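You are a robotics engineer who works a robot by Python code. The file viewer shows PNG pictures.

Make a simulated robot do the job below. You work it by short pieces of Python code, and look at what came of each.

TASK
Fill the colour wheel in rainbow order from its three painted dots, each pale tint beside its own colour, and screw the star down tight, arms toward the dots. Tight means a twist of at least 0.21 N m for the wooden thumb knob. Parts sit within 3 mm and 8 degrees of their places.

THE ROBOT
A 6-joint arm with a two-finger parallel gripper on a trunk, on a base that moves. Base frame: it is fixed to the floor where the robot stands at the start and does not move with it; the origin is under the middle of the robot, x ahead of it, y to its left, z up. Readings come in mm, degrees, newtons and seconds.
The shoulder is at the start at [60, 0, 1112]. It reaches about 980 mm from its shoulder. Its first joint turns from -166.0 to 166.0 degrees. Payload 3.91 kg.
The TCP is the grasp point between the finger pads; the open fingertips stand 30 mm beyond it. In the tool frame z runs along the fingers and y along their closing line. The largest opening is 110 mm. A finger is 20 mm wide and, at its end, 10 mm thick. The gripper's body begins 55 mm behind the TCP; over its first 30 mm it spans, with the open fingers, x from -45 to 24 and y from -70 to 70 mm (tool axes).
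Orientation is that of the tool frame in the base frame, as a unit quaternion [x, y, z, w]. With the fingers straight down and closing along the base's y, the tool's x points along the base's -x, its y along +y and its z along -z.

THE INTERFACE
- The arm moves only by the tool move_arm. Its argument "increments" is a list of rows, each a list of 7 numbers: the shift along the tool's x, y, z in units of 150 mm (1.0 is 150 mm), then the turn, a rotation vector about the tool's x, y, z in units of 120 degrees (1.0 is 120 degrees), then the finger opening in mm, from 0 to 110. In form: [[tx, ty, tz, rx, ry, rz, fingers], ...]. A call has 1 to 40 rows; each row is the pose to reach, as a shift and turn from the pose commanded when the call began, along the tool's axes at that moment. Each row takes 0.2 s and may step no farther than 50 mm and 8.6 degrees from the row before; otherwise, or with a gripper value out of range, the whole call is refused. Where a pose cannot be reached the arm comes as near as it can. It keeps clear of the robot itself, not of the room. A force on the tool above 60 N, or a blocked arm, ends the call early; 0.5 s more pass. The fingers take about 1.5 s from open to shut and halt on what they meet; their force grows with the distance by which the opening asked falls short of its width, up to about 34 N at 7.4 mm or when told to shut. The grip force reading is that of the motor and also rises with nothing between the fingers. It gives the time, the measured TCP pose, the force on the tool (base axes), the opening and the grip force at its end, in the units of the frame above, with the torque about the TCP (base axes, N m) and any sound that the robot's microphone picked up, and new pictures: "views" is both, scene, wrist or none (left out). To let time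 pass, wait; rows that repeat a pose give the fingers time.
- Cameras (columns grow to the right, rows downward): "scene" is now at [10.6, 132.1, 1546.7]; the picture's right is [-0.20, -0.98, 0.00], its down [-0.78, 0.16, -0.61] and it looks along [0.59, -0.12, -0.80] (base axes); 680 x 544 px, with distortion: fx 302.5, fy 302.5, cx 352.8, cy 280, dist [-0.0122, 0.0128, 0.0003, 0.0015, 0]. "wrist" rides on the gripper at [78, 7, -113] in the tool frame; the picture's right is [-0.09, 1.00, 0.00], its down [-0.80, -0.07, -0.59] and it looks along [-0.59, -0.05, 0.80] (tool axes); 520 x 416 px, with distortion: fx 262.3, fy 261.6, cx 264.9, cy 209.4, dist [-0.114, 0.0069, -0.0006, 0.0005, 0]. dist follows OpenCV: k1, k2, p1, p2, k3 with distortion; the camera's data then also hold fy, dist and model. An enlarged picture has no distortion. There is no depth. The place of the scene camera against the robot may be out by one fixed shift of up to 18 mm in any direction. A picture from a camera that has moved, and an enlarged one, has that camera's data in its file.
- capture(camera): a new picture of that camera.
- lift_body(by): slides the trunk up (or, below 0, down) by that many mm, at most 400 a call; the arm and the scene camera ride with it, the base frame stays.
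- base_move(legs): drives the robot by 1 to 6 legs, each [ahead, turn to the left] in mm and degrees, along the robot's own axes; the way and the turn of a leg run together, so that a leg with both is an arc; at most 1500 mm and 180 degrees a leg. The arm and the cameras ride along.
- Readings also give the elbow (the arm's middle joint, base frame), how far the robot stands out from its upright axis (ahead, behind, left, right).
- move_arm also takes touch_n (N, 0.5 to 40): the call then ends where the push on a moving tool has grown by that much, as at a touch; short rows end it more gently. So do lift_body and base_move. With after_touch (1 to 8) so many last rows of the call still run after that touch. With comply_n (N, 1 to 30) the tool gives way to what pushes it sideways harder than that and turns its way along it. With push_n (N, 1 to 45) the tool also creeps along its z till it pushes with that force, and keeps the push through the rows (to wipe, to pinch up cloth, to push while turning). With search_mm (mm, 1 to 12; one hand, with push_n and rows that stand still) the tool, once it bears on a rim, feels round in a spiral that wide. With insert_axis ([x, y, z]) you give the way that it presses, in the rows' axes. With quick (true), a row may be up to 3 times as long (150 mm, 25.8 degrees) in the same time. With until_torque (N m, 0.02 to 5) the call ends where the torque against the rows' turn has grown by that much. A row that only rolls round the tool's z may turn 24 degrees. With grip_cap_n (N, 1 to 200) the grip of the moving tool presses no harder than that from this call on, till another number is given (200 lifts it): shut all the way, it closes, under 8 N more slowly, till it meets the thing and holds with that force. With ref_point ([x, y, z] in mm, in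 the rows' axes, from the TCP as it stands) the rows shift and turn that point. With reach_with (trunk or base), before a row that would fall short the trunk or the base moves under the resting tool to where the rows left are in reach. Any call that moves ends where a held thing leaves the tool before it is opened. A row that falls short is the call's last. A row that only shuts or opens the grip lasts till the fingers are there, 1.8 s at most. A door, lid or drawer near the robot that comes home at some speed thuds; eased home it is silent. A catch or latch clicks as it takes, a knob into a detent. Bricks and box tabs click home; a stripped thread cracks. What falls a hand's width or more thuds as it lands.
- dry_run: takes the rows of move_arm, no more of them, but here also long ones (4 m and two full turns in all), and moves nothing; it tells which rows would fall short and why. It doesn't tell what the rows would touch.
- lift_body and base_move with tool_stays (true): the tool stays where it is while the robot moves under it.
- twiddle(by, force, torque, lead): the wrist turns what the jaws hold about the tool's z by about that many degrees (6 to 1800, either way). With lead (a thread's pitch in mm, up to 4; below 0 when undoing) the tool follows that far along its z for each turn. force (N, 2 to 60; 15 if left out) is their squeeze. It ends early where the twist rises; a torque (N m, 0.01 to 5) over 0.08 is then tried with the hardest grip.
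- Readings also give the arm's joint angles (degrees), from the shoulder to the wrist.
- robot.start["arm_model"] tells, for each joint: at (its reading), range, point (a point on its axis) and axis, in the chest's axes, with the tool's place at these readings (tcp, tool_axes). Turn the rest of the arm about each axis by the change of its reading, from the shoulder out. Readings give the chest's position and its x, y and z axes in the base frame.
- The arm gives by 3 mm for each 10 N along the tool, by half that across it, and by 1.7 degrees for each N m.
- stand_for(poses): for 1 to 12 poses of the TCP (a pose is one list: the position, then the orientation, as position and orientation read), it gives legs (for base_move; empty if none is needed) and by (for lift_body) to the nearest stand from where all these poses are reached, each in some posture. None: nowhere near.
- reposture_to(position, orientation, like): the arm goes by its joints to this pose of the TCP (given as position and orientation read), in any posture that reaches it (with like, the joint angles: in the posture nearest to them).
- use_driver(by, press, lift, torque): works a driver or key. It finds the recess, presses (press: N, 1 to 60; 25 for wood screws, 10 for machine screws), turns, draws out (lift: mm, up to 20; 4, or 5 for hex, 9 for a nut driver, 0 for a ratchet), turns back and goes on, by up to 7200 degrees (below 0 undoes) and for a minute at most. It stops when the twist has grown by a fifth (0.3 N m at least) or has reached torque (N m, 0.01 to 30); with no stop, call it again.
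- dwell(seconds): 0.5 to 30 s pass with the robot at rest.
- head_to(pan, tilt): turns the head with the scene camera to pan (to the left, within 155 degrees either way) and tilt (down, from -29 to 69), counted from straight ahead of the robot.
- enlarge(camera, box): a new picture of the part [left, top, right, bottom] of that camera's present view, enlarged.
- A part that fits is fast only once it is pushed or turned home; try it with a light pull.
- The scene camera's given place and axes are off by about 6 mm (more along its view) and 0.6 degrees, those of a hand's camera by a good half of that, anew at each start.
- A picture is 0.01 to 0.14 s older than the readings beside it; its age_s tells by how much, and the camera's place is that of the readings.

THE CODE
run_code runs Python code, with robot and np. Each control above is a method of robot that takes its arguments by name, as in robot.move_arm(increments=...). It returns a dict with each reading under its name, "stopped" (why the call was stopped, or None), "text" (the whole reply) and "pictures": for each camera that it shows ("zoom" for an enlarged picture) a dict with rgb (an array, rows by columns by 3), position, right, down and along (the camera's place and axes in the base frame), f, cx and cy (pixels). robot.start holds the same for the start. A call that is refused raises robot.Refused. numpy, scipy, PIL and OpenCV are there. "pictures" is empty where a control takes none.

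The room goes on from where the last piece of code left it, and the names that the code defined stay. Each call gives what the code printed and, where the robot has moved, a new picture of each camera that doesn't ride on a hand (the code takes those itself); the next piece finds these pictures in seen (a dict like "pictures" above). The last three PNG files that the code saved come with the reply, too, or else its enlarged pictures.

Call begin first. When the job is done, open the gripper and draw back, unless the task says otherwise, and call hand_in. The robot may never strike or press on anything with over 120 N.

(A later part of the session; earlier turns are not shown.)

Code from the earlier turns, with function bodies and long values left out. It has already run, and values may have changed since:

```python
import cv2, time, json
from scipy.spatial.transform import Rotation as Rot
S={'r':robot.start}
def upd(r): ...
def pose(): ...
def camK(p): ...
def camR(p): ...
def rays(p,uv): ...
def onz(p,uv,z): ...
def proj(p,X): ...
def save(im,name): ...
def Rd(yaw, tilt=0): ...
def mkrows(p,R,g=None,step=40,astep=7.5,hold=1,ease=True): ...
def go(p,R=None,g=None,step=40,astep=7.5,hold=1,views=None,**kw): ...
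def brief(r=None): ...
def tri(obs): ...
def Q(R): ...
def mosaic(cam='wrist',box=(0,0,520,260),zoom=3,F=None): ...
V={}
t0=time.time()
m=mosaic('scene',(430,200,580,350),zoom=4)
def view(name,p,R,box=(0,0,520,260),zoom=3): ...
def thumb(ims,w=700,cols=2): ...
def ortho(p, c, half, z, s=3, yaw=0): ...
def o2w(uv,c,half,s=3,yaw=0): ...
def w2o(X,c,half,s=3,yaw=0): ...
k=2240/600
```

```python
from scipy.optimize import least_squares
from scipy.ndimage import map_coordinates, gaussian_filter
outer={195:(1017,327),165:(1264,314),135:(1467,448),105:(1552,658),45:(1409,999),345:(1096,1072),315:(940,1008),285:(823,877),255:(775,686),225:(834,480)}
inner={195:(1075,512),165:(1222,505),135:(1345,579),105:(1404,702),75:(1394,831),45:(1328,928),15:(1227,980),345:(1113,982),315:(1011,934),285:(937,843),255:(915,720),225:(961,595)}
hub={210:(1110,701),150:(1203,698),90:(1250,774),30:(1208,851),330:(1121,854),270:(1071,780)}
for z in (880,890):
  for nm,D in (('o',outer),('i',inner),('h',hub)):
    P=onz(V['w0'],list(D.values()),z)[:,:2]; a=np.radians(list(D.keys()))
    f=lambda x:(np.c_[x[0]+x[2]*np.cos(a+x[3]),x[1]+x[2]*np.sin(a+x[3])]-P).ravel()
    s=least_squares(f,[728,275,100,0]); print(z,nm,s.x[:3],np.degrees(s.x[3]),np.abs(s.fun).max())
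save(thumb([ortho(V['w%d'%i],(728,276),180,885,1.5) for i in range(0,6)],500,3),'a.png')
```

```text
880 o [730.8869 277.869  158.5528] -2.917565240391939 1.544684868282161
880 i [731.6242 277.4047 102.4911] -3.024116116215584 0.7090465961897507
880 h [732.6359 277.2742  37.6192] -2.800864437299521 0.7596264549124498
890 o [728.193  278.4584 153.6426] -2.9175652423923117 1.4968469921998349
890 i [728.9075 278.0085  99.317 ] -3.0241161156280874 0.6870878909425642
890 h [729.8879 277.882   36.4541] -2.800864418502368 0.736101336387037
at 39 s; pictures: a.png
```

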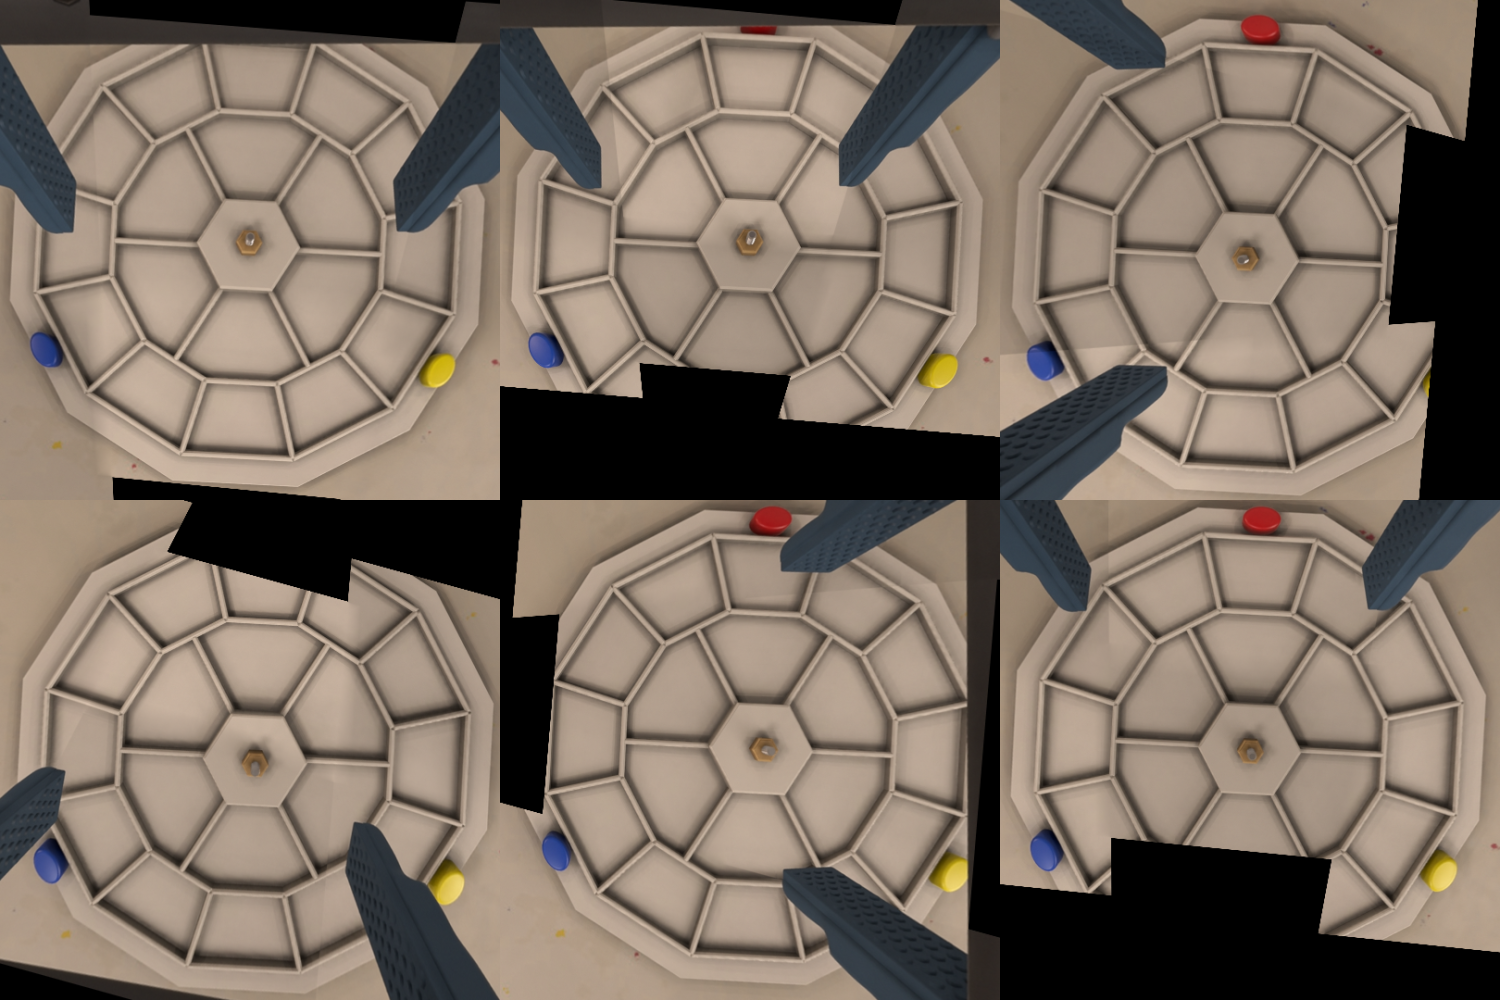

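```python
def pol(r,a): return np.array([r*np.cos(np.radians(a)),r*np.sin(np.radians(a))])
def segs(Ro,Ri,Rh):
    L=[]
    for k in range(12):
        a=15+30*k
        L.append((pol(Ro,a),pol(Ro,a+30)));L.append((pol(Ri,a),pol(Ri,a+30)));L.append((pol(Ri,a),pol(Ro,a)))
    for k in range(6):
        a=30+60*k; L.append((pol(Rh,a),pol(Ri*np.cos(np.radians(15)),a)))
    return L
def rot2(a): a=np.radians(a); return np.array([[np.cos(a),-np.sin(a)],[np.sin(a),np.cos(a)]])
def pproj(o,Rm,p,X):
    Xc=(X-o)@Rm
    return np.c_[Xc[:,0]/Xc[:,2]*p['f']+p['cx'],Xc[:,1]/Xc[:,2]*p['f']+p['cy']]
TS=np.linspace(0.2,0.8,5)
def wallpts(W):
    # W: cx,cy,z,th,Ro,Ri,hw
    P=[];N=[]
    for a,b in segs(W[4],W[5],37):
        d=(b-a)/np.linalg.norm(b-a);n=np.array([-d[1],d[0]])
        for t in TS:
            for sg in (1,-1):
                P.append(a+(b-a)*t+sg*n*W[6]);N.append(sg*n)
    R2=rot2(W[3]);P=np.array(P)@R2.T+W[:2];N=np.array(N)@R2.T
    return np.c_[P,np.full(len(P),W[2])],np.c_[N,np.zeros(len(N))]
def gray(p):
    if 'gray' not in p:
        rgb=p['rgb'].astype(np.float32)
        p['gray']=gaussian_filter(rgb.mean(2),0.7)
        p['ok']=cv2.erode(((rgb[...,0]>rgb[...,2]+3)&(rgb.sum(2)>60)&(rgb[...,0]<rgb[...,2]*1.8)).astype(np.uint8),np.ones((9,9),np.uint8))
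    return p['gray']
def findedges(p,o,Rm,W,rng):
    g=gray(p);P,N=wallpts(W)
    vd=P-o
    occl=(vd*N).sum(1)/np.abs(vd[:,2])>0.03
    ss=np.arange(-rng,rng+.01,0.1);out=[]
    for i in np.where(occl)[0]:
        T=np.array([-N[i,1],N[i,0],0])
        X=(P[i]+ss[:,None,None]*N[i]+np.arange(-2,2.1,0.5)[None,:,None]*T).reshape(-1,3)
        uv=pproj(o,Rm,p,X)
        if uv.min()<3 or uv[:,0].max()>g.shape[1]-4 or uv[:,1].max()>g.shape[0]-4: continue
        if p['ok'][uv[:,1].astype(int),uv[:,0].astype(int)].min()==0: continue
        pr=map_coordinates(g,[uv[:,1],uv[:,0]],order=1).reshape(len(ss),-1).mean(1)
        d=-np.gradient(gaussian_filter(pr,2))
        j=np.argmax(d)
        if j<2 or j>len(ss)-3 or d[j]<0.8: continue
        dj=0.5*(d[j-1]-d[j+1])/(d[j-1]-2*d[j]+d[j+1])
        out.append((i,*pproj(o,Rm,p,(P[i]+(ss[j]+dj*0.1)*N[i])[None])[0]))
    return np.array(out)
def edgeres(p,o,Rm,P,N,E):
    i=E[:,0].astype(int)
    v=np.c_[(E[:,1]-p['cx'])/p['f'],(E[:,2]-p['cy'])/p['f'],np.ones(len(E))]@Rm.T
    X=o+v*((P[i,2]-o[2])/v[:,2])[:,None]
    return ((X-P[i])*N[i]).sum(1)
def coarse(p,W):
    O=ortho(p,W[:2],185,W[2],2).astype(np.float32).mean(2)
    rid=np.clip(gaussian_filter(O,1.5)-gaussian_filter(O,7),-25,25)
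    T=np.zeros_like(O)
    for a,b in segs(W[4],W[5],37):
        q=w2o(np.array([a,b])@rot2(W[3]).T+W[:2],W[:2],185,2)
        cv2.line(T,tuple(np.round(q[0]).astype(int)),tuple(np.round(q[1]).astype(int)),1,5)
    m=30;res=cv2.matchTemplate(rid,T[m:-m,m:-m],cv2.TM_CCORR)
    j=np.unravel_index(res.argmax(),res.shape)
    return np.array([-(j[0]-m)/2,-(j[1]-m)/2,0])
W0=np.array([728,276,885,-2.9,156,100.9,1.7])
EDG={};CAM={}
def fitview(p,W,o=None,Rm=None,rngs=(4,3,2,1.5)):
    if o is None:
        o=np.array(p['position'])-coarse(p,W);Rm=camR(p)
    P,N=wallpts(W)
    for rng in rngs:
        E=findedges(p,o,Rm,W,rng)
        f=lambda x: edgeres(p,o+x[:3],Rot.from_rotvec(x[3:],degrees=True).as_matrix()@Rm,P,N,E)
        s=least_squares(f,np.zeros(6),loss='soft_l1',f_scale=0.2)
        o=o+s.x[:3];Rm=Rot.from_rotvec(s.x[3:],degrees=True).as_matrix()@Rm
    return o,Rm,E,s.fun
for n in ['w%d'%i for i in range(7)]:
    p=V[n];o,Rm,E,res=fitview(p,W0)
    EDG[n]=E;CAM[n]=(o,Rm)
    print(n,len(E),'rms',res.std().round(3),np.median(np.abs(res)).round(3),'dpos(cam)',((o-p['position'])@camR(p)).round(2),'drot(cam)',Rot.from_matrix(camR(p).T@Rm).as_rotvec(degrees=True).round(2))
```

```text
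w0 184 rms 0.194 0.117 dpos(cam) [-1.46 -2.2  -1.14] drot(cam) [-0.12 -0.02 -0.14]
w1 147 rms 0.237 0.134 dpos(cam) [-2.48 -1.47 -0.87] drot(cam) [ 0.02  0.16 -0.05]
w2 169 rms 0.17 0.075 dpos(cam) [-4.59 -1.72  0.78] drot(cam) [-0.16 -0.09 -0.17]
w3 167 rms 0.196 0.105 dpos(cam) [-5.23 -3.41  0.19] drot(cam) [ 0.14  0.15 -0.14]
w4 158 rms 0.227 0.114 dpos(cam) [-1.23 -5.49 -2.4 ] drot(cam) [-0.04 -0.06 -0.16]
w5 153 rms 0.152 0.079 dpos(cam) [ 0.61 -0.53  1.2 ] drot(cam) [ 0.33 -0.18 -0.27]
w6 184 rms 0.273 0.174 dpos(cam) [-2.51  0.22  1.52] drot(cam) [0.17 0.05 0.04]
at 39 s; pictures: none, as the robot has not moved
```

```python
def corr(p,H):
    Rm=camR(p); return np.array(p['position'])+Rm@H[:3], Rm@Rot.from_rotvec(H[3:6],degrees=True).as_matrix()
names=['w%d'%i for i in range(7)]
def ba(names,W,H,sp=0.4,sr=0.08):
    def f(x):
        W=x[:7];H=x[7:13];P,N=wallpts(W);R=[]
        for k,n in enumerate(names):
            o,Rm=corr(V[n],H);d=x[13+6*k:19+6*k]
            Rn=Rot.from_rotvec(d[3:],degrees=True).as_matrix()
            tcp=V[n]['tcp']
            R.append(edgeres(V[n],tcp+Rn@(o-tcp)+d[:3],Rn@Rm,P,N,EDG[n])/0.25)
            R.append(d[:3]/sp);R.append(d[3:]/sr)
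        R.append(H[:3]/4);R.append(H[3:]/0.4)
        return np.concatenate(R)
    s=least_squares(f,np.r_[W,H,np.zeros(6*len(names))])
    C=np.linalg.inv(s.jac.T@s.jac)
    return s.x,np.sqrt(np.diag(C)),s.fun
W=W0.copy();H=np.zeros(6)
for it in range(2):
    x,sd,res=ba(names,W,H);W=x[:7];H=x[7:13]
    for n in names:
        o,Rm=corr(V[n],H);o,Rm,E,rs=fitview(V[n],W,o,Rm,(2,1.5,1.2));EDG[n]=E[np.abs(rs)<0.4]
x,sd,res=ba(names,W,H);W=x[:7];H=x[7:13]
print('W',W,sd[:7]);print('H',H,sd[7:13]);print(x[13:].reshape(-1,6).round(2));print(res.std())
```

```text
W [726.366  274.4421 880.9873  -3.5485 155.7936 100.4616   1.9521] [0.1882 0.1977 0.9558 0.1292 0.6212 0.4005 0.0205]
H [-2.3006 -4.0546  3.1565  0.1581 -0.3325  0.416 ] [0.2814 0.7162 1.5653 0.0349 0.0775 0.1104]
[[ 0.06  0.32  1.05  0.02 -0.03 -0.02]
 [-0.88 -0.71  0.84  0.08 -0.03 -0.02]
 [ 0.17  0.21 -0.42  0.11 -0.17  0.01]
 [-0.36 -0.45 -1.14 -0.06 -0.09  0.09]
 [ 0.1   0.72  0.4   0.08 -0.07 -0.02]
 [ 0.31  0.22 -0.87  0.01 -0.05  0.03]
 [ 0.61 -0.31  0.15 -0.03  0.05 -0.1 ]]
0.52072360083717
at 39 s; pictures: none, as the robot has not moved
```

```python
def cal(p):
    q=dict(p);o,Rm=corr(p,H);q['position']=o;q['right'],q['down'],q['along']=Rm.T
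    return q
go([680,100,1080],Rd(0,10))
view('t0',[690,-160,1090],Rd(0,10))
view('t1',[820,-160,1070],Rd(0,12))
view('t2',[740,-150,1070],Rd(-90,8))
view('t3',[740,-120,1070],Rd(90,12))
save(thumb([ortho(cal(V['t%d'%i]),(735,-170),230,880,2) for i in range(0,4)],700,2),'a.png')
```

```text
t 43.4 pos [ 688.3 -158.6 1089.3] rpy [-0.33  9.87  0.2 ] F [-0.8, 0.2, 0.0] T [-0.01, 0.01, 0.0] w 110.2 gf 0.0 J [17.0, 25.5, 0.0, 96.9, -3.5, 67.0, -15.8] stop None
t 45.3 pos [ 821.7 -160.3 1069.8] rpy [ 0.12 12.05  0.01] F [0.1, 0.0, -0.1] T [0.05, -0.01, 0.01] w 110.2 gf 0.0 J [13.8, 46.2, 0.0, 63.8, -2.7, 81.7, -13.2] stop None
t 49.0 pos [ 740.7 -150.2 1069.2] rpy [ -0.08   8.03 -89.92] F [0.0, 0.4, -0.2] T [-0.02, 0.02, 0.02] w 110.2 gf 0.2 J [18.6, 29.5, 0.0, 93.3, 8.8, 60.1, 66.7] stop None
t 54.9 pos [ 739.8 -120.9 1071.8] rpy [-0.09 11.93 89.91] F [-0.5, -0.9, -0.2] T [0.0, 0.02, -0.02] w 110.2 gf 0.1 J [8.3, 26.5, 0.0, 98.5, -14.6, 54.1, -89.7] stop None
at 55 s; pictures: scene, a.png
```

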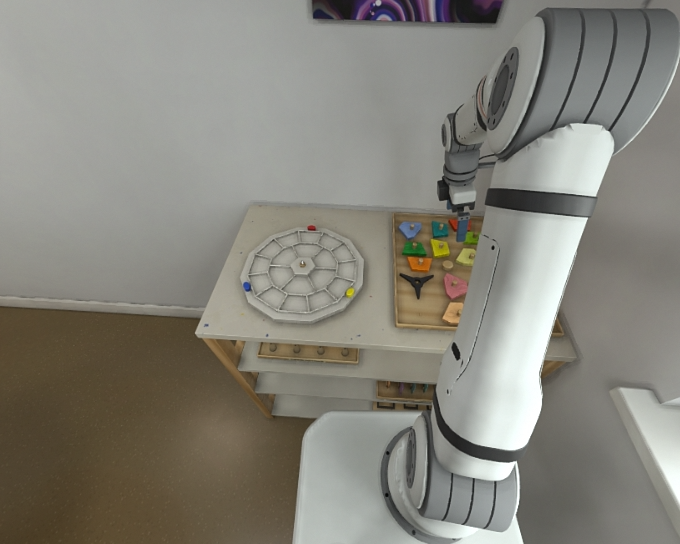

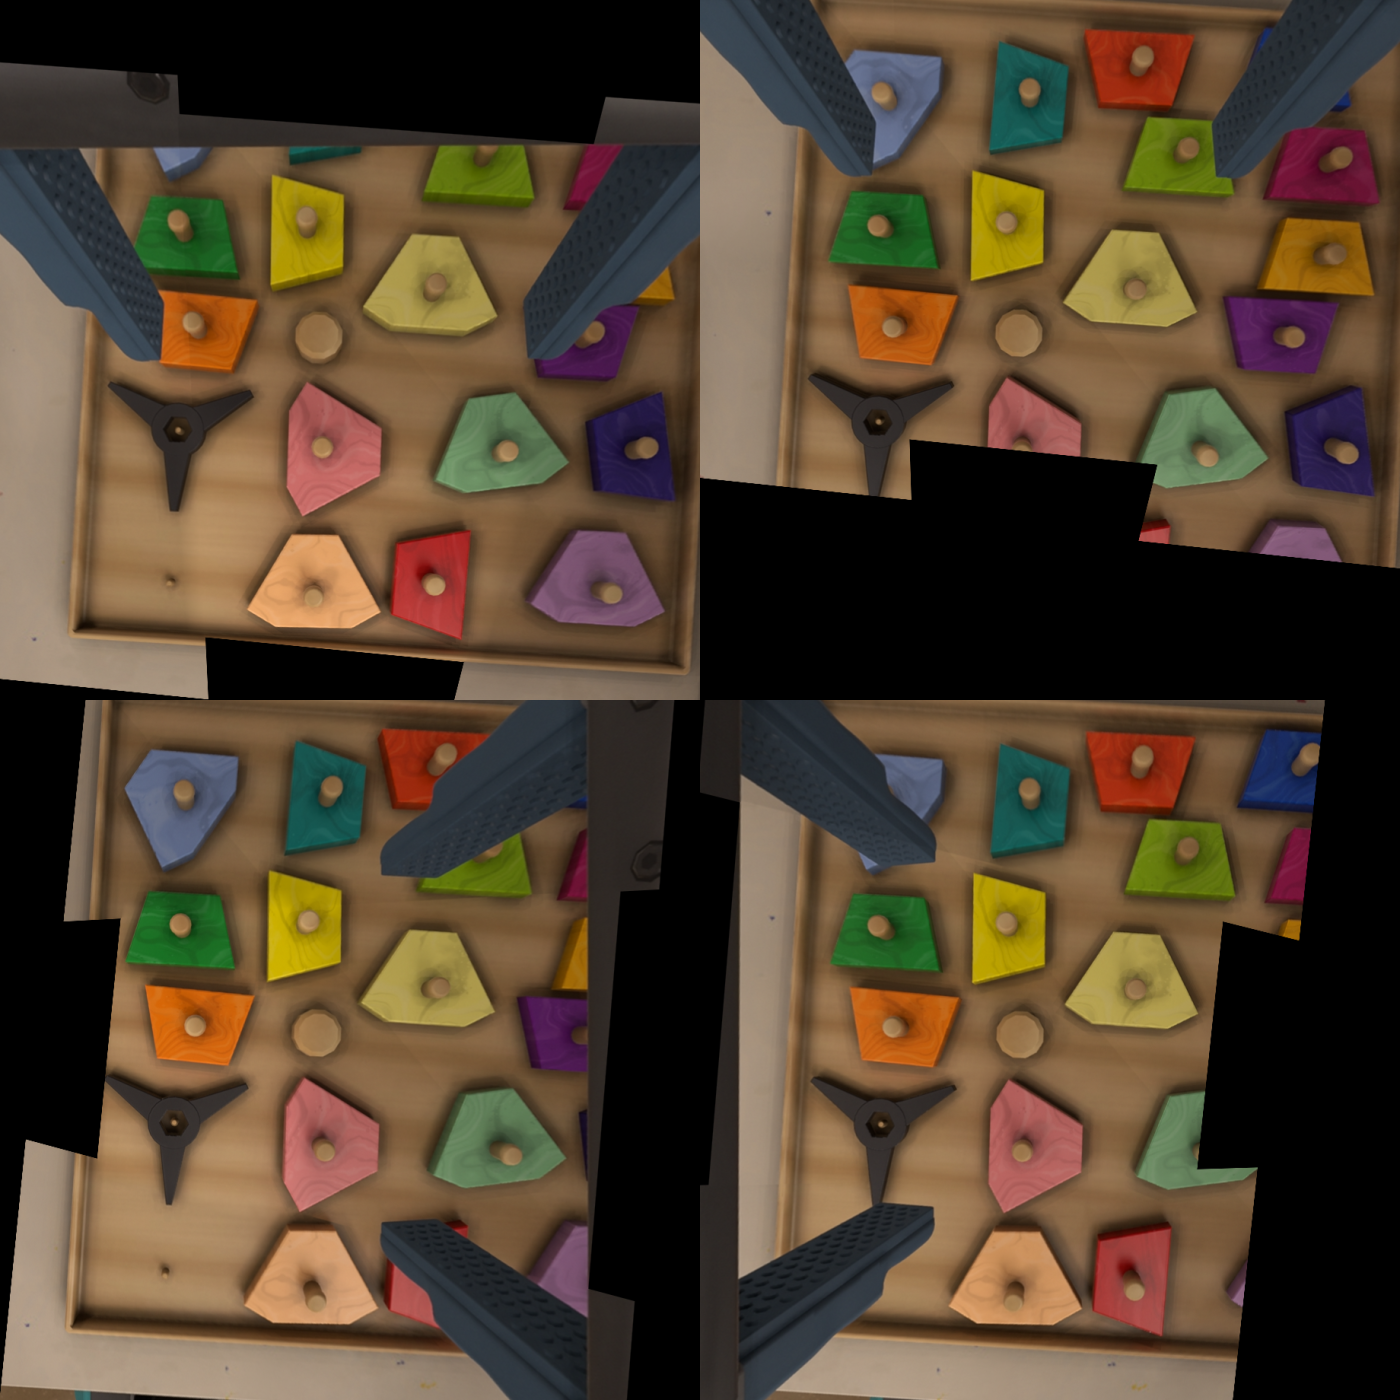

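```python
go([780,-200,1070],Rd(0,8))
view('t4',[860,-270,1050],Rd(0,5))
view('t5',[680,-260,1050],Rd(0,5))
view('t6',[690,-90,980],Rd(0,-10))
im=V['t6']['rgb']; save(im[150:1100,500:1800],'a.png')
save(thumb([ortho(cal(V['t%d'%i]),(735,-170),230,880,2) for i in range(4,6)],700,2),'b.png')
```

```text
t 59.8 pos [ 859.2 -270.7 1051.4] rpy [0.11 5.04 0.01] F [1.0, 0.6, -0.6] T [-0.01, 0.01, -0.02] w 110.2 gf 0.1 J [22.1, 55.8, 0.0, 47.6, -1.8, 81.2, -21.7] stop None
t 61.9 pos [ 679.8 -259.2 1049.4] rpy [-0.    4.81 -0.11] F [0.2, -0.8, -0.5] T [-0.01, -0.02, -0.04] w 110.2 gf 0.0 J [28.0, 29.6, 0.0, 96.4, -2.6, 58.3, -26.5] stop None
t 64.0 pos [689.5 -89.1 979.9] rpy [ -0.22 -10.21  -0.1 ] F [0.6, 0.0, -0.7] T [0.01, -0.02, 0.0] w 110.2 gf 0.0 J [11.2, 25.3, 0.0, 118.5, 3.8, 26.2, -14.3] stop None
at 64 s; pictures: scene, a.png, b.png
```

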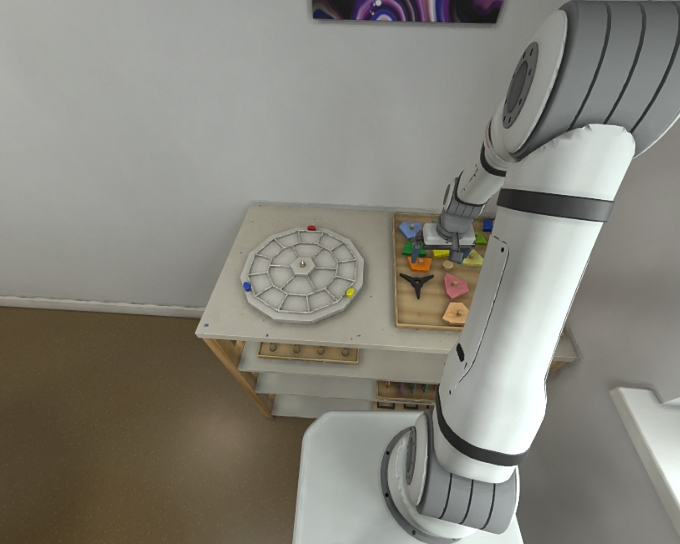

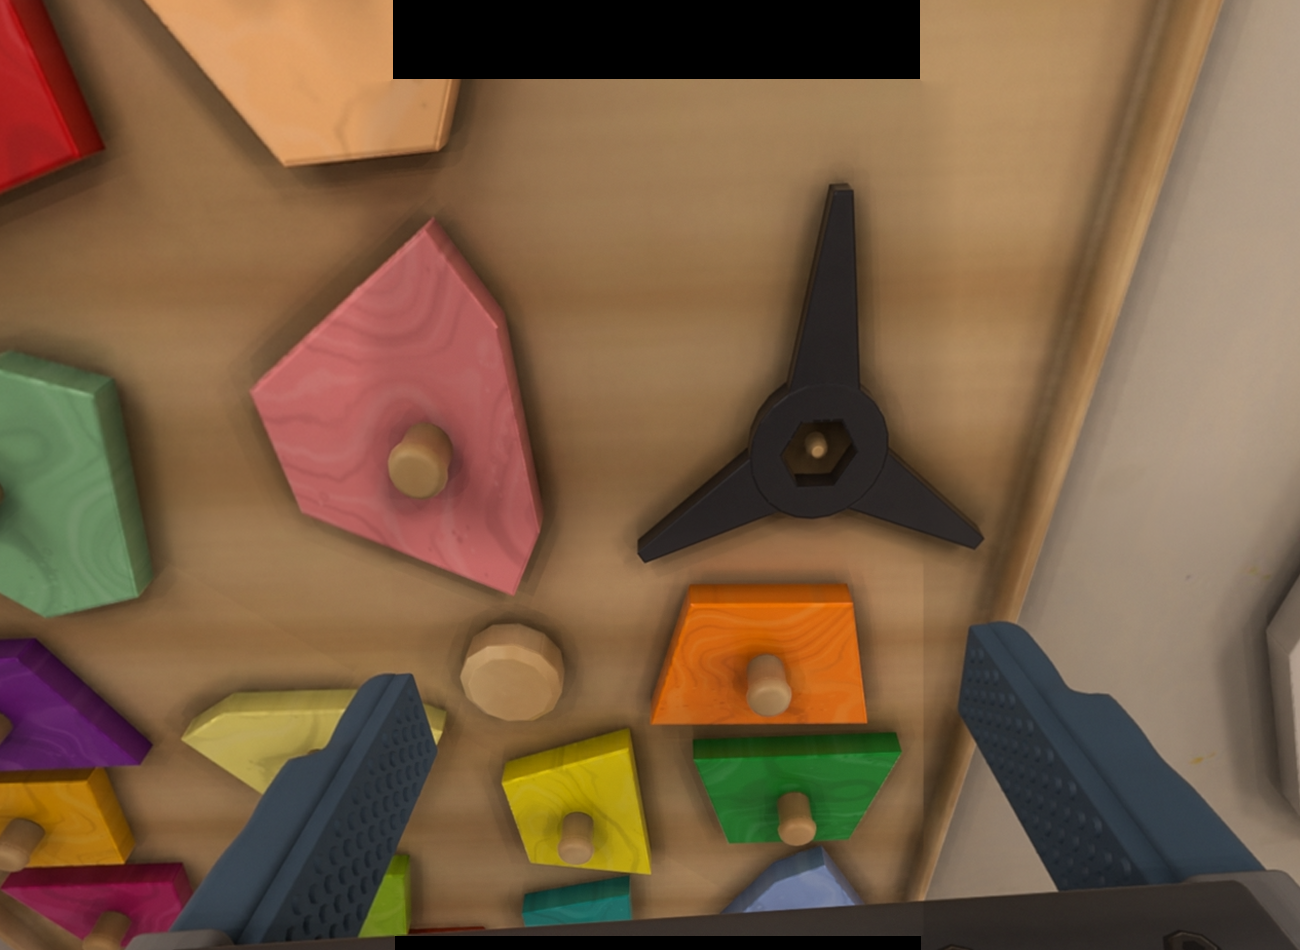

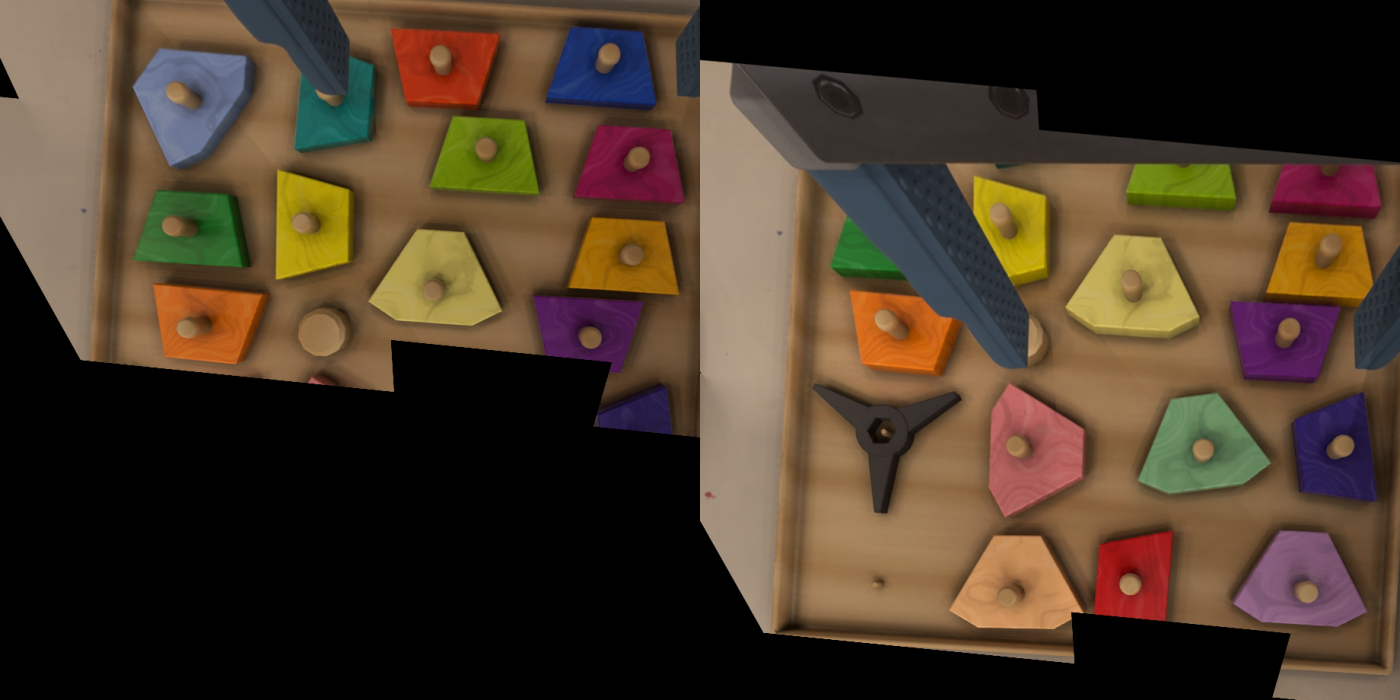

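```python
init={'paleblue':(185,100,-124,1),'teal':(330,97,85,0),'redorange':(440,68,-2,0),'blue':(603,66,177,0),'yellowgreen':(483,156,177,0),'magenta':(628,163,177,0),
'green':(185,229,177,0),'yellow':(310,226,90,0),'paleyellow':(432,279,177,1),'amber':(620,255,177,0),'orange':(203,324,-5,0),'purple':(583,334,-4,0),
'pink':(336,448,90,1),'palegreen':(502,443,-172,1),'indigo':(636,448,-84,0),'peach':(315,582,180,1),'red':(432,584,-95,0),'lavender':(600,578,177,1)}
T={n:np.array([735+(350-v)*.657,-170+(350-u)*.657,a]) for n,(u,v,a,k) in init.items()}
KIND={n:k for n,(u,v,a,k) in init.items()}
SH=np.array([23.5,28.5,30.,26.5,37.5])  # outer: half depth, side offset ; inner: half depth, side offset, corner offset
def lines(kind,SH):
    if kind==0: return [(0,SH[0]),(105,SH[1]),(180,SH[0]),(255,SH[1])]
    return [(0,SH[2]),(30,SH[4]),(120,SH[3]),(180,SH[2]),(240,SH[3]),(330,SH[4])]
def poly(kind,SH):
    L=lines(kind,SH);P=[]
    for i in range(len(L)):
        (a,d),(b,e)=L[i-1],L[i]
        P.append(np.linalg.solve(np.array([pol(1,a),pol(1,b)]),[d,e]))
    return np.array(P)
def tileedges(kind,SH):
    Pv=poly(kind,SH);L=lines(kind,SH);P=[];N=[]
    for i in range(len(L)):
        a,b=Pv[i],Pv[(i+1)%len(L)]
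        n_={0:[7,5,5,5],1:[5,3,6,3,6,3]}[kind][i]
        for t in np.linspace(0.2,0.8,n_): P.append(a+(b-a)*t);N.append(pol(1,L[i][0]))
    return np.array(P),np.array(N)
def drawtiles(p,c,half,z,s,T):
    O=ortho(p,c,half,z,s).copy()
    for n,t in T.items():
        q=w2o(poly(KIND[n],SH)@rot2(t[2]).T+t[:2],c,half,s)
        cv2.polylines(O,[np.round(q*16).astype(np.int32)],True,(255,255,255),1,cv2.LINE_AA,4)
    return O
save(drawtiles(cal(V['t1']),(790,-170),(170,220),876,3,T),'a.png')
print(poly(0,SH),poly(1,SH))
```

```text
[[ 23.5    -35.8022]
 [ 23.5     35.8022]
 [-23.5     23.2086]
 [-23.5    -23.2086]] [[ 30.     -23.0385]
 [ 30.      23.0385]
 [ 19.226   41.6997]
 [-30.      13.2791]
 [-30.     -13.2791]
 [ 19.226  -41.6997]]
at 64 s; pictures: a.png
```

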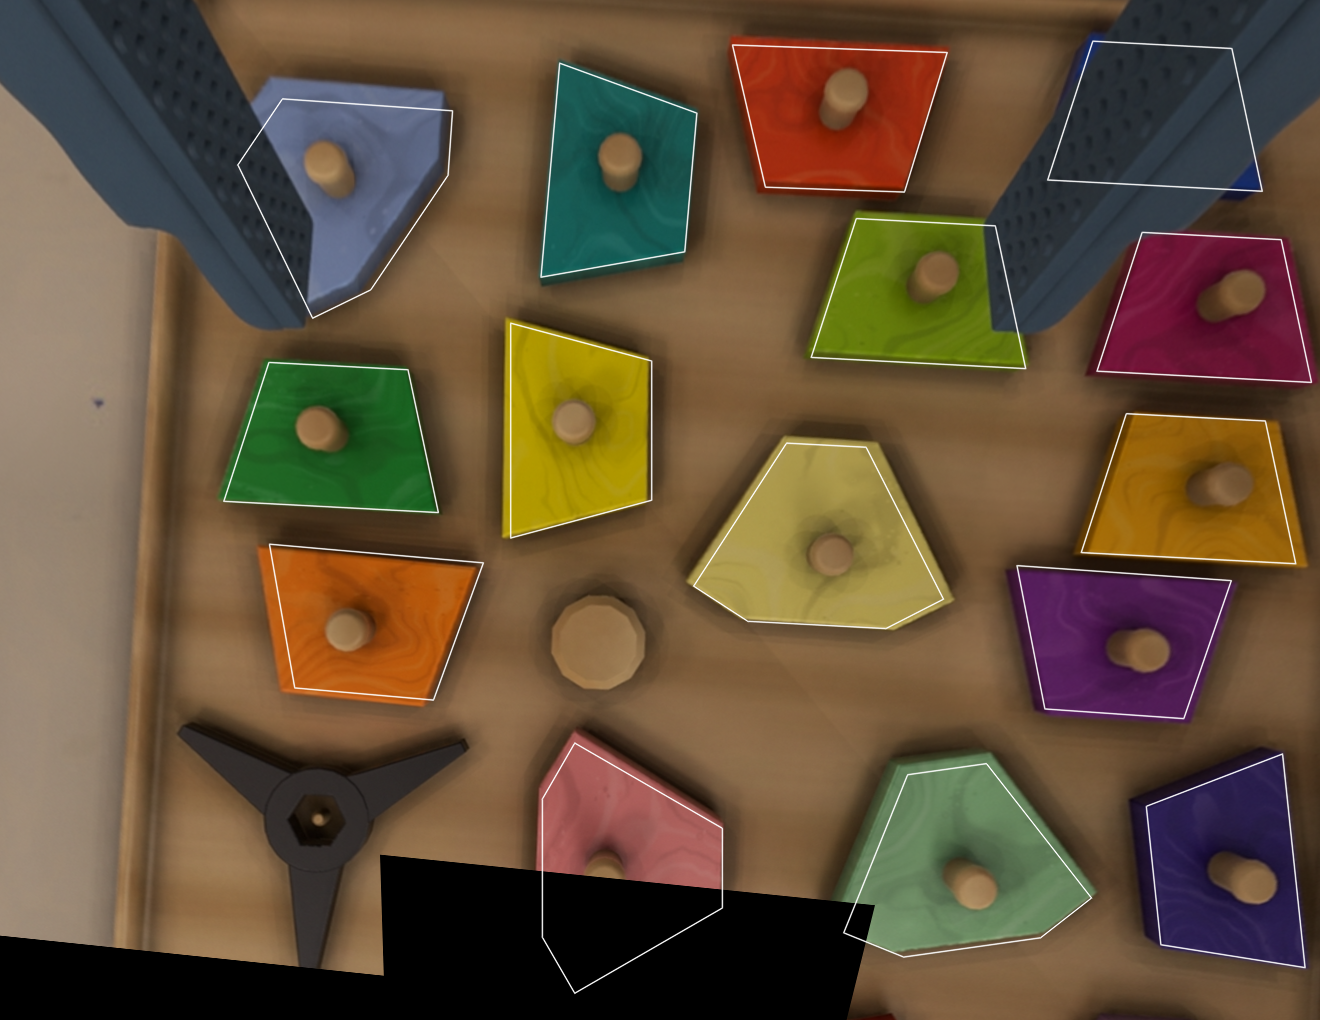

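```python
def lab(p):
    if 'lab' not in p:
        L=cv2.cvtColor(p['rgb'].astype(np.float32)/255,cv2.COLOR_RGB2Lab)
        p['lab']=cv2.GaussianBlur(L,(0,0),0.8)
    return p['lab']
def samp(im,uv):
    uv=uv.astype(np.float32)
    return np.stack([map_coordinates(im[...,c],[uv[:,1],uv[:,0]],order=1) for c in range(3)],-1)
def isfinger(c):  # Lab
    return (np.abs(c[...,1])<9)&(c[...,2]<3)&(c[...,0]<45)
def tile_find(p,o,Rm,name,t,zt,zb,rng,col=None,both=True):
    L=lab(p);P,N=tileedges(KIND[name],SH);R2=rot2(t[2])
    P=P@R2.T+t[:2];N=N@R2.T
    ss=np.arange(-rng,rng+.01,0.1);out=[]
    for i in range(len(P)):
        top=((P[i]-o[:2])@N[i])>-2
        if not top and not both: continue
        z=zt if top else zb
        Pi=np.r_[P[i],z];Ni=np.r_[N[i],0];Ti=np.array([-Ni[1],Ni[0],0])
        X=(Pi+ss[:,None,None]*Ni+np.arange(-1.5,1.6,0.5)[None,:,None]*Ti).reshape(-1,3)
        uv=pproj(o,Rm,p,X)
        if uv.min()<3 or uv[:,0].max()>L.shape[1]-4 or uv[:,1].max()>L.shape[0]-4: continue
        c=samp(L,uv)
        if isfinger(c).any() or (c[:,0]<1).any(): continue
        pr=c.reshape(len(ss),-1,3).mean(1)
        d=np.gradient(gaussian_filter(pr,(2,0)),axis=0)
        dv=(pr[-3:].mean(0)-pr[:3].mean(0))*np.array([0.7,1,1])
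        if name in('peach','paleyellow','amber','pink'): d=np.linalg.norm(d*np.array([0.7,1,1]),axis=1)
        else: d=(d*np.array([0.7,1,1]))@dv/np.linalg.norm(dv)
        j=np.argmax(d)
        if j<2 or j>len(ss)-3 or d[j]<0.5: continue
        dj=0.5*(d[j-1]-d[j+1])/(d[j-1]-2*d[j]+d[j+1])
        out.append((i,*pproj(o,Rm,p,(Pi+(ss[j]+dj*0.1)*Ni)[None])[0],top))
    return np.array(out).reshape(-1,4)
def tile_res(p,o,Rm,kind,t,zt,zb,E,SH):
    P,N=tileedges(kind,SH);R2=rot2(t[2]);i=E[:,0].astype(int)
    P=P[i]@R2.T+t[:2];N=N[i]@R2.T
    v=np.c_[(E[:,1]-p['cx'])/p['f'],(E[:,2]-p['cy'])/p['f'],np.ones(len(E))]@Rm.T
    z=np.where(E[:,3]>0,zt,zb)
    X=o+v*((z-o[2])/v[:,2])[:,None]
    return ((X[:,:2]-P)*N).sum(1)
T['paleblue']+=np.array([4,2,2]);T['pink']+=np.array([2,1,0])
tn=['t%d'%i for i in range(7)];TN=list(T)
DV={n:np.zeros(6) for n in tn};ZT,ZB=876.,864.
def vcam(n,d):
    o,Rm=corr(V[n],H);Rn=Rot.from_rotvec(d[3:],degrees=True).as_matrix();tcp=V[n]['tcp']
    return tcp+Rn@(o-tcp)+d[:3],Rn@Rm
for rng in (5,4,2.5,1.5):
    OBS={}
    for n in tn:
        o,Rm=vcam(n,DV[n])
        for k in TN:
            E=tile_find(V[n],o,Rm,k,T[k],ZT,ZB,rng)
            if len(E)>=5: OBS[n,k]=E
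    def f(x):
        sh=x[:5];zt,zb=x[5:7];R=[]
        cams={}
        for j,n in enumerate(tn):
            d=x[7+54+6*j:7+54+6*j+6];cams[n]=vcam(n,d);R+= [d[:3]/0.3,d[3:]/0.05]
        for (n,k),E in OBS.items():
            j=TN.index(k);r=tile_res(V[n],*cams[n],KIND[k],x[7+3*j:10+3*j],zt,zb,E,sh)/0.3
            R.append(np.sign(r)*np.sqrt(2*(np.sqrt(1+r*r)-1)))
        return np.concatenate(R)
    x0=np.r_[SH,ZT,ZB,np.concatenate([T[k] for k in TN]),np.concatenate([DV[n] for n in tn])]
    s=least_squares(f,x0,max_nfev=10);x=s.x
    SH=x[:5];ZT,ZB=x[5:7]
    for j,k in enumerate(TN):T[k]=x[7+3*j:10+3*j]
    for j,n in enumerate(tn):DV[n]=x[61+6*j:67+6*j]
    print(rng,SH,ZT,ZB,s.fun.std(),len(s.fun))
for n in tn: print(n,DV[n].round(2))
for k in TN: print(k,T[k].round(1))
def vcal(n):
    q=dict(V[n]);o,Rm=vcam(n,DV[n]);q['position']=o;q['right'],q['down'],q['along']=Rm.T;return q
save(drawtiles(vcal('t0'),(680,-170),(170,220),ZT,3,T),'a.png')
```

```text
5 [23.9332 29.1996 30.891  28.6643 39.3669] 874.5376480050123 863.9017155031622 1.501368196489317 1716
4 [23.9321 29.2223 30.9515 28.8466 39.4666] 874.3000124653461 863.6297817715254 1.4156770746743033 1727
2.5 [23.9769 29.2708 31.025  28.9731 39.5615] 873.897196740268 863.0745941142391 1.1375656387314907 1741
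1.5 [24.0602 29.3827 31.1178 29.1228 39.6752] 873.321769149331 862.5917763390039 0.7491157792748755 1738
t0 [ 0.04  0.1   0.03  0.03 -0.05 -0.05]
t1 [ 0.11  0.14  0.05  0.   -0.02  0.05]
t2 [-0.23  0.2  -0.38 -0.05 -0.01 -0.  ]
t3 [ 0.82  0.4   0.69  0.05  0.01 -0.01]
t4 [ 0.17  0.79 -0.79  0.09 -0.01  0.03]
t5 [-0.25 -0.58 -0.69  0.03 -0.05 -0.11]
t6 [-0.65 -1.05  1.08 -0.1  -0.05 -0.  ]
paleblue [ 1.2851e+11  1.6174e+10 -7.4989e+10]
teal [ 903.4 -156.6   85. ]
redorange [ 924.1 -229.4   -2.9]
blue [ 9.0752e+10 -2.9551e+11  1.0110e+11]
yellowgreen [ 865.6 -258.5  176.5]
magenta [ 859.7 -356.3  176.5]
green [815.9 -59.2 176.5]
yellow [ 818.  -141.7   89.2]
paleyellow [ 783.2 -225.5  175.9]
amber [ 797.8 -352.5  176.5]
orange [750.7 -68.7  -5.7]
purple [ 744.3 -325.9   -3.2]
pink [ 670.2 -159.6   87.8]
palegreen [ 675.8 -269.8 -172.7]
indigo [ 7.8178e+09 -1.6768e+11  2.7318e+10]
peach [ 582.2 -146.1  178.8]
red [ 581.6 -224.   -94.9]
lavender [ 584.5 -337.5  176.4]
code17:28: RuntimeWarning: invalid value encountered in cast
  cv2.polylines(O,[np.round(q*16).astype(np.int32)],True,(255,255,255),1,cv2.LINE_AA,4)
at 64 s; pictures: a.png
```

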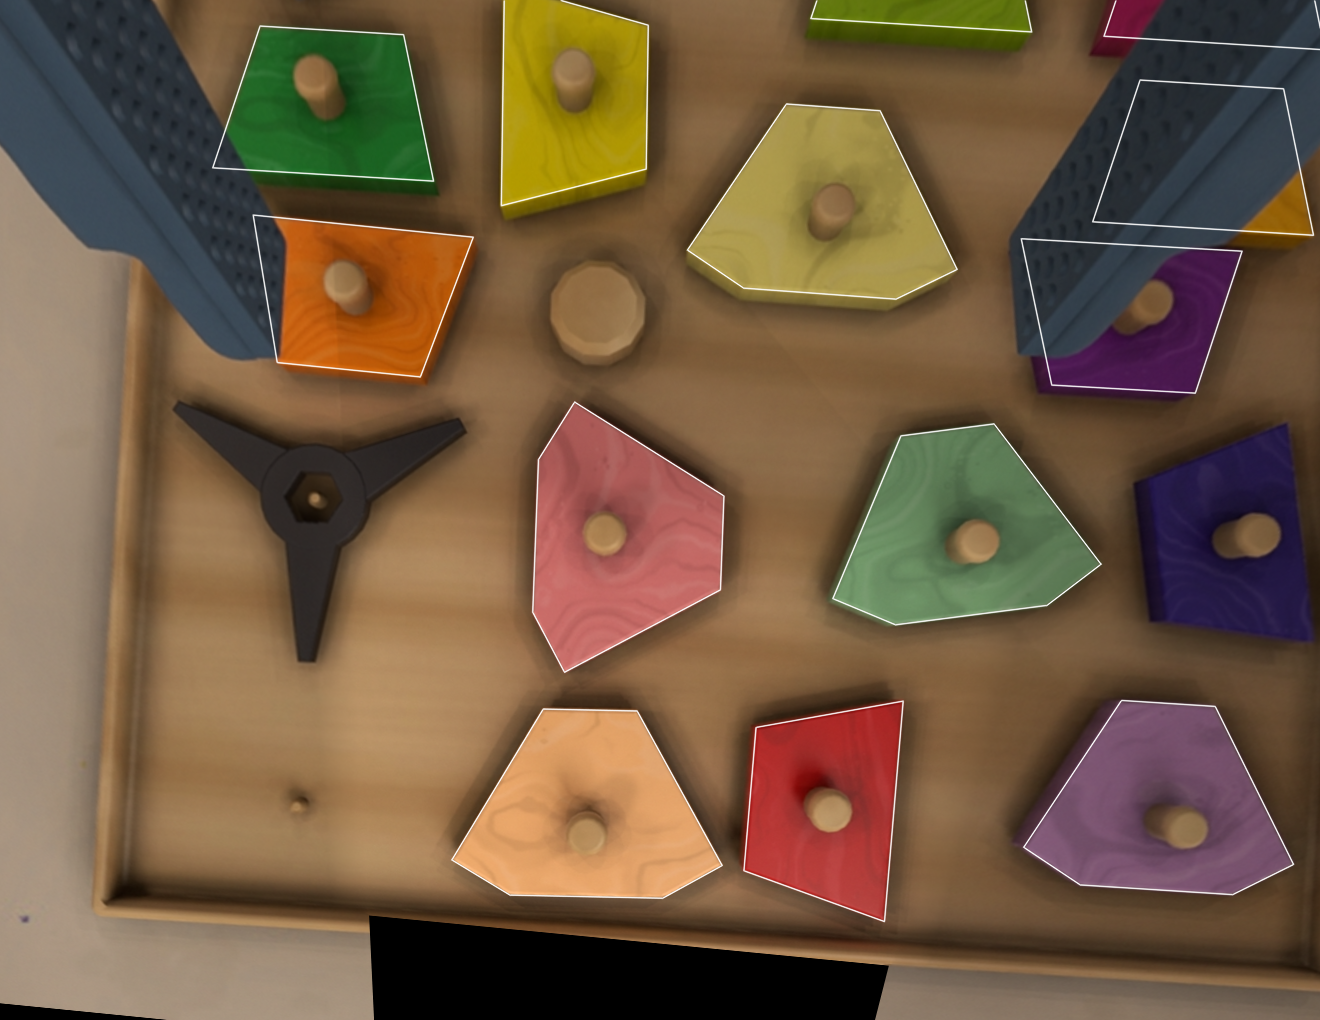

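```python
def isfinger(c):
    n=len(c)//10
    a,b=c[:n].mean(0),c[-n:].mean(0)
    f=lambda c:(abs(c[1])<7)and(-16<c[2]<3)and(c[0]<40)
    return np.array([f(a) or f(b)])
T['paleblue']=np.array([903.5,-62.5,-122.]);T['blue']=np.array([924,-339.,177]);T['indigo']=np.array([669.5,-360.5,-84])
def rob(r): return np.sign(r)*np.sqrt(2*(np.sqrt(1+r*r)-1))
wn=['w%d'%i for i in range(7)];AN=wn+tn
for n in wn: DV[n]=np.zeros(6)
def vcamH(n,d,H):
    o,Rm=corr(V[n],H);Rn=Rot.from_rotvec(d[3:],degrees=True).as_matrix();tcp=V[n]['tcp']
    return tcp+Rn@(o-tcp)+d[:3],Rn@Rm
for rng in (4,2.5,1.5):
    OBS={}
    for n in tn:
        o,Rm=vcam(n,DV[n])
        for k in TN:
            E=tile_find(V[n],o,Rm,k,T[k],ZT,ZB,rng)
            if len(E)>=5: OBS[n,k]=E
    def f(x):
        sh=x[:5];zt,zb=x[5:7];R=[];Wx=x[61:68];Hx=x[68:74]
        cams={}
        for j,n in enumerate(AN):
            d=x[74+6*j:80+6*j];cams[n]=vcamH(n,d,Hx);R+= [d[:3]/0.5,d[3:]/0.07]
        for (n,k),E in OBS.items():
            j=TN.index(k);R.append(rob(tile_res(V[n],*cams[n],KIND[k],x[7+3*j:10+3*j],zt,zb,E,sh)/0.3))
        P,N=wallpts(Wx)
        for n in wn: R.append(edgeres(V[n],*cams[n],P,N,EDG[n])/0.25)
        R+=[Hx[:3]/3,Hx[3:]/0.35,(x[7:61]-x0[7:61])/20]
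        return np.concatenate(R)
    x0=np.r_[SH,ZT,ZB,np.concatenate([T[k] for k in TN]),W,H,np.concatenate([DV[n] for n in AN])]
    s=least_squares(f,x0,max_nfev=12,x_scale='jac');x=s.x
    SH=x[:5];ZT,ZB=x[5:7];W=x[61:68];H=x[68:74]
    for j,k in enumerate(TN):T[k]=x[7+3*j:10+3*j]
    for j,n in enumerate(AN):DV[n]=x[74+6*j:80+6*j]
    print(rng,SH,ZT,ZB,s.fun.std(),len(s.fun),W,H)
sd=np.sqrt(np.diag(np.linalg.inv(s.jac.T@s.jac)));print(sd[:7],sd[61:74])
for n in AN: print(n,DV[n].round(2))
for k in TN: print(k,T[k].round(1))
save(drawtiles(vcal('t4'),(840,-190),(130,220),ZT,3,T),'a.png')
```

```text
4 [23.7791 29.0188 30.7638 28.7126 39.2256] 875.449850684534 864.7414777718332 1.1127922436655948 3145 [726.3527 274.3974 880.8703  -3.58   155.4886 100.2688   1.9351] [-2.529  -4.5153  3.7947  0.0898 -0.3217  0.4621]
2.5 [23.8902 29.1507 30.9066 28.8623 39.4094] 875.1220232999441 864.3360243509063 0.9136937742960055 3153 [726.3394 274.3623 881.2548  -3.5727 155.7304 100.4242   1.9406] [-2.5232 -4.1225  3.0455  0.1065 -0.326   0.451 ]
1.5 [24.0255 29.332  31.0756 29.0826 39.621 ] 874.6482885773611 863.9234737957405 0.6501588652714377 3153 [726.3177 274.3213 881.5975  -3.569  155.9936 100.5933   1.9459] [-2.5453 -3.7602  2.288   0.1207 -0.3253  0.4471]
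[0.0514 0.0621 0.0671 0.0629 0.0867 1.1731 1.1754] [0.2112 0.2196 0.9009 0.0878 0.4947 0.3188 0.0197 0.2172 0.5813 1.1545 0.0228 0.0496 0.0731]
w0 [-0.06  0.44  1.1   0.01 -0.   -0.01]
w1 [-0.82 -0.61  0.79  0.06 -0.01 -0.02]
w2 [ 0.03  0.13 -0.43  0.08 -0.16  0.01]
w3 [-0.47 -0.74 -1.16 -0.04 -0.11  0.09]
w4 [ 0.3   0.66  0.39  0.1  -0.05 -0.01]
w5 [ 0.26  0.3  -0.88  0.   -0.01  0.03]
w6 [ 0.76 -0.18  0.19 -0.04  0.08 -0.1 ]
t0 [ 0.    0.17 -0.03  0.02 -0.03 -0.04]
t1 [-0.1   0.16  0.07  0.   -0.01  0.05]
t2 [-0.15  0.02 -0.44 -0.04  0.01 -0.  ]
t3 [ 0.74  0.2   0.73  0.05  0.05 -0.  ]
t4 [ 0.1   0.94 -0.83  0.08  0.03  0.05]
t5 [-0.3  -0.39 -0.8   0.03 -0.07 -0.12]
t6 [-0.29 -1.1   1.3  -0.1  -0.03  0.01]
paleblue [ 905.3  -55.4 -124.8]
teal [ 903.1 -156.8   85. ]
redorange [ 923.7 -229.4   -2.9]
blue [ 924.9 -337.4  175.8]
yellowgreen [ 865.3 -258.6  176.5]
magenta [ 859.3 -356.2  176.5]
green [815.7 -59.4 176.5]
yellow [ 817.8 -141.8   89.2]
paleyellow [ 783.  -225.6  175.9]
amber [ 797.6 -352.4  176.5]
orange [750.6 -68.9  -5.8]
purple [ 744.1 -325.8   -3.2]
pink [ 670.2 -159.7   87.8]
palegreen [ 675.7 -269.7 -172.7]
indigo [ 669.9 -359.7  -83.1]
peach [ 582.3 -146.2  178.8]
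red [ 581.6 -223.9  -94.9]
lavender [ 584.5 -337.2  176.3]
at 64 s; pictures: a.png
```

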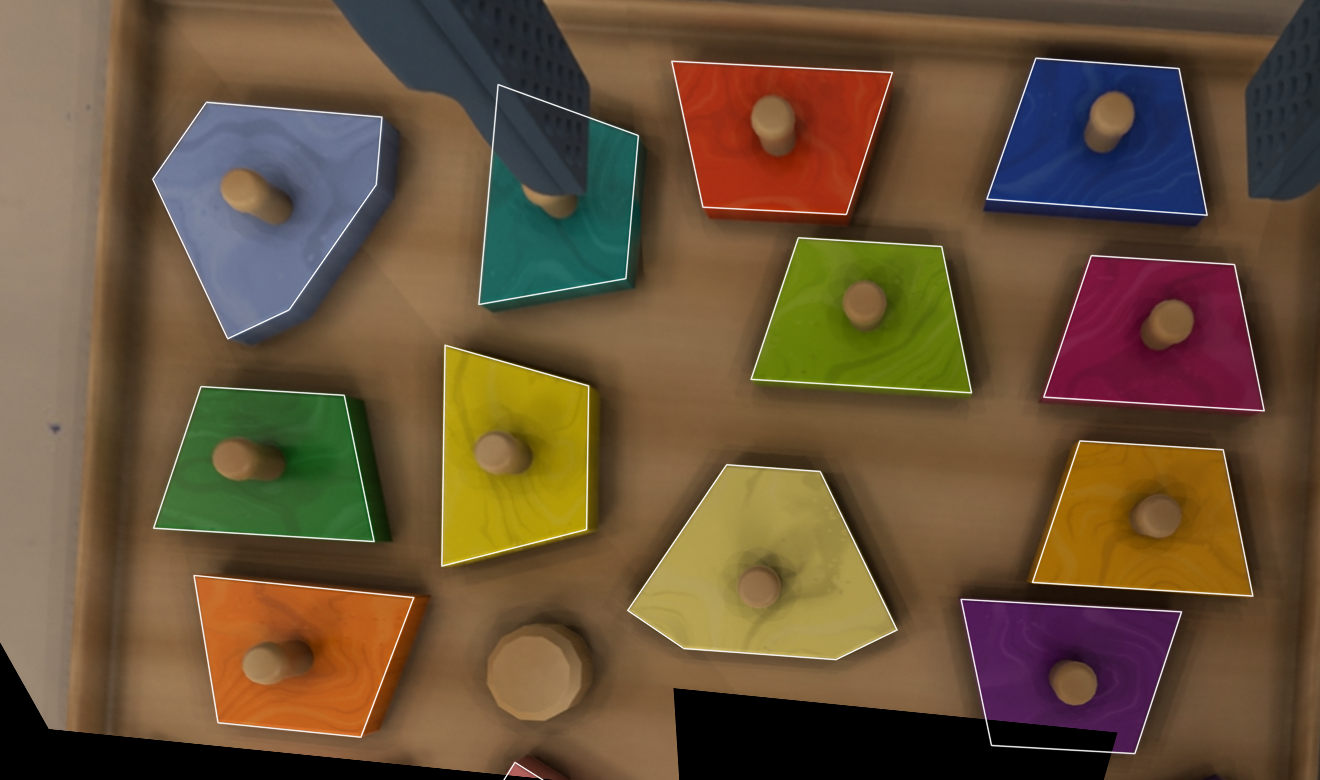

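```python
def peg_pts(o,c,r,z0,z1):
    # silhouette points of an upright cylinder: far half of top, near half of base
    d=c-o[:2];a0=np.degrees(np.arctan2(d[1],d[0]))
    A=np.r_[a0+np.arange(-75,76,15),a0+180+np.arange(-60,61,15)]
    top=np.r_[np.ones(11),np.zeros(9)]
    return A,top
def peg_find(p,o,Rm,c,r,z0,z1,rng):
    L=lab(p);A,top=peg_pts(o,c,r,z0,z1);ss=np.arange(-rng,rng+.01,0.1);out=[]
    for a,tp in zip(A,top):
        n=np.r_[pol(1,a),0];P=np.r_[c,z1 if tp else z0]+r*n
        uv=pproj(o,Rm,p,P+ss[:,None]*n)
        if uv.min()<3 or uv[:,0].max()>L.shape[1]-4 or uv[:,1].max()>L.shape[0]-4: continue
        cc=samp(L,uv)
        if isfinger(cc).any() or (cc[:,0]<1).any(): continue
        d=np.linalg.norm(np.gradient(gaussian_filter(cc,(2,0)),axis=0)*np.array([0.6,1,1]),axis=1);j=np.argmax(d)
        if j<2 or j>len(ss)-3 or d[j]<0.8: continue
        out.append((*uv[j],tp))
    return np.array(out).reshape(-1,3)
def back(p,o,Rm,uv,z):
    v=np.c_[(uv[:,0]-p['cx'])/p['f'],(uv[:,1]-p['cy'])/p['f'],np.ones(len(uv))]@Rm.T
    return o+v*((z-o[2])/v[:,2])[:,None]
PG={}
for k in TN:
    c=T[k][:2]+pol([0.5,7][KIND[k]],T[k][2]);r=7;z1=895
    for rng in (4,3,1.5):
        O={}
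        for n in tn:
            if (n,k) in OBS and len(OBS[n,k])>=18:
                cam=vcam(n,DV[n]);O[n]=(cam,peg_find(V[n],*cam,c,r,ZT,z1,rng))
        f=lambda x:np.concatenate([np.linalg.norm(back(V[n],*cam,E[:,:2],np.where(E[:,2]>0,x[3],ZT))[:,:2]-x[:2],axis=1)-x[2] for n,(cam,E) in O.items()]+[[(x[3]-895)*0.02]])
        s=least_squares(f,np.r_[c,r,z1],loss='soft_l1',f_scale=0.2);c=s.x[:2];r,z1=s.x[2:]
    PG[k]=c
    print(k,len(O),(rot2(-T[k][2])@(c-T[k][:2])).round(2),round(r,2),round(z1,1),np.median(np.abs(s.fun)).round(2))
```

```text
paleblue 0 [ 7. -0.] 7.0 895.0 0.0
teal 3 [ 0.1  -0.37] 6.11 890.0 0.09
redorange 3 [ 0.35 -0.04] 6.12 890.3 0.09
blue 1 [-0.55  0.15] 6.29 889.4 0.03
yellowgreen 3 [-0.43  0.21] 6.2 889.9 0.07
magenta 2 [-0.14  0.32] 6.09 890.3 0.09
green 6 [-0.07 -0.04] 5.97 891.0 0.11
yellow 6 [ 0.08 -0.23] 6.05 890.7 0.13
paleyellow 6 [7.77 0.07] 6.05 890.8 0.11
amber 3 [-0.13  0.17] 6.03 890.8 0.09
orange 6 [0.21 0.24] 6.15 890.6 0.2
purple 3 [-0.42  0.72] 4.97 895.0 0.29
pink 5 [ 7.93 -0.14] 6.04 891.0 0.2
palegreen 6 [7.93 0.15] 5.92 891.0 0.09
indigo 3 [ 0.33 -0.21] 6.11 890.7 0.09
peach 4 [8.05 0.1 ] 5.88 888.0 0.05
red 2 [ 0.1  -0.07] 6.14 890.2 0.09
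lavender 2 [8.17 0.42] 6.12 890.0 0.08
at 64 s; pictures: none, as the robot has not moved
```

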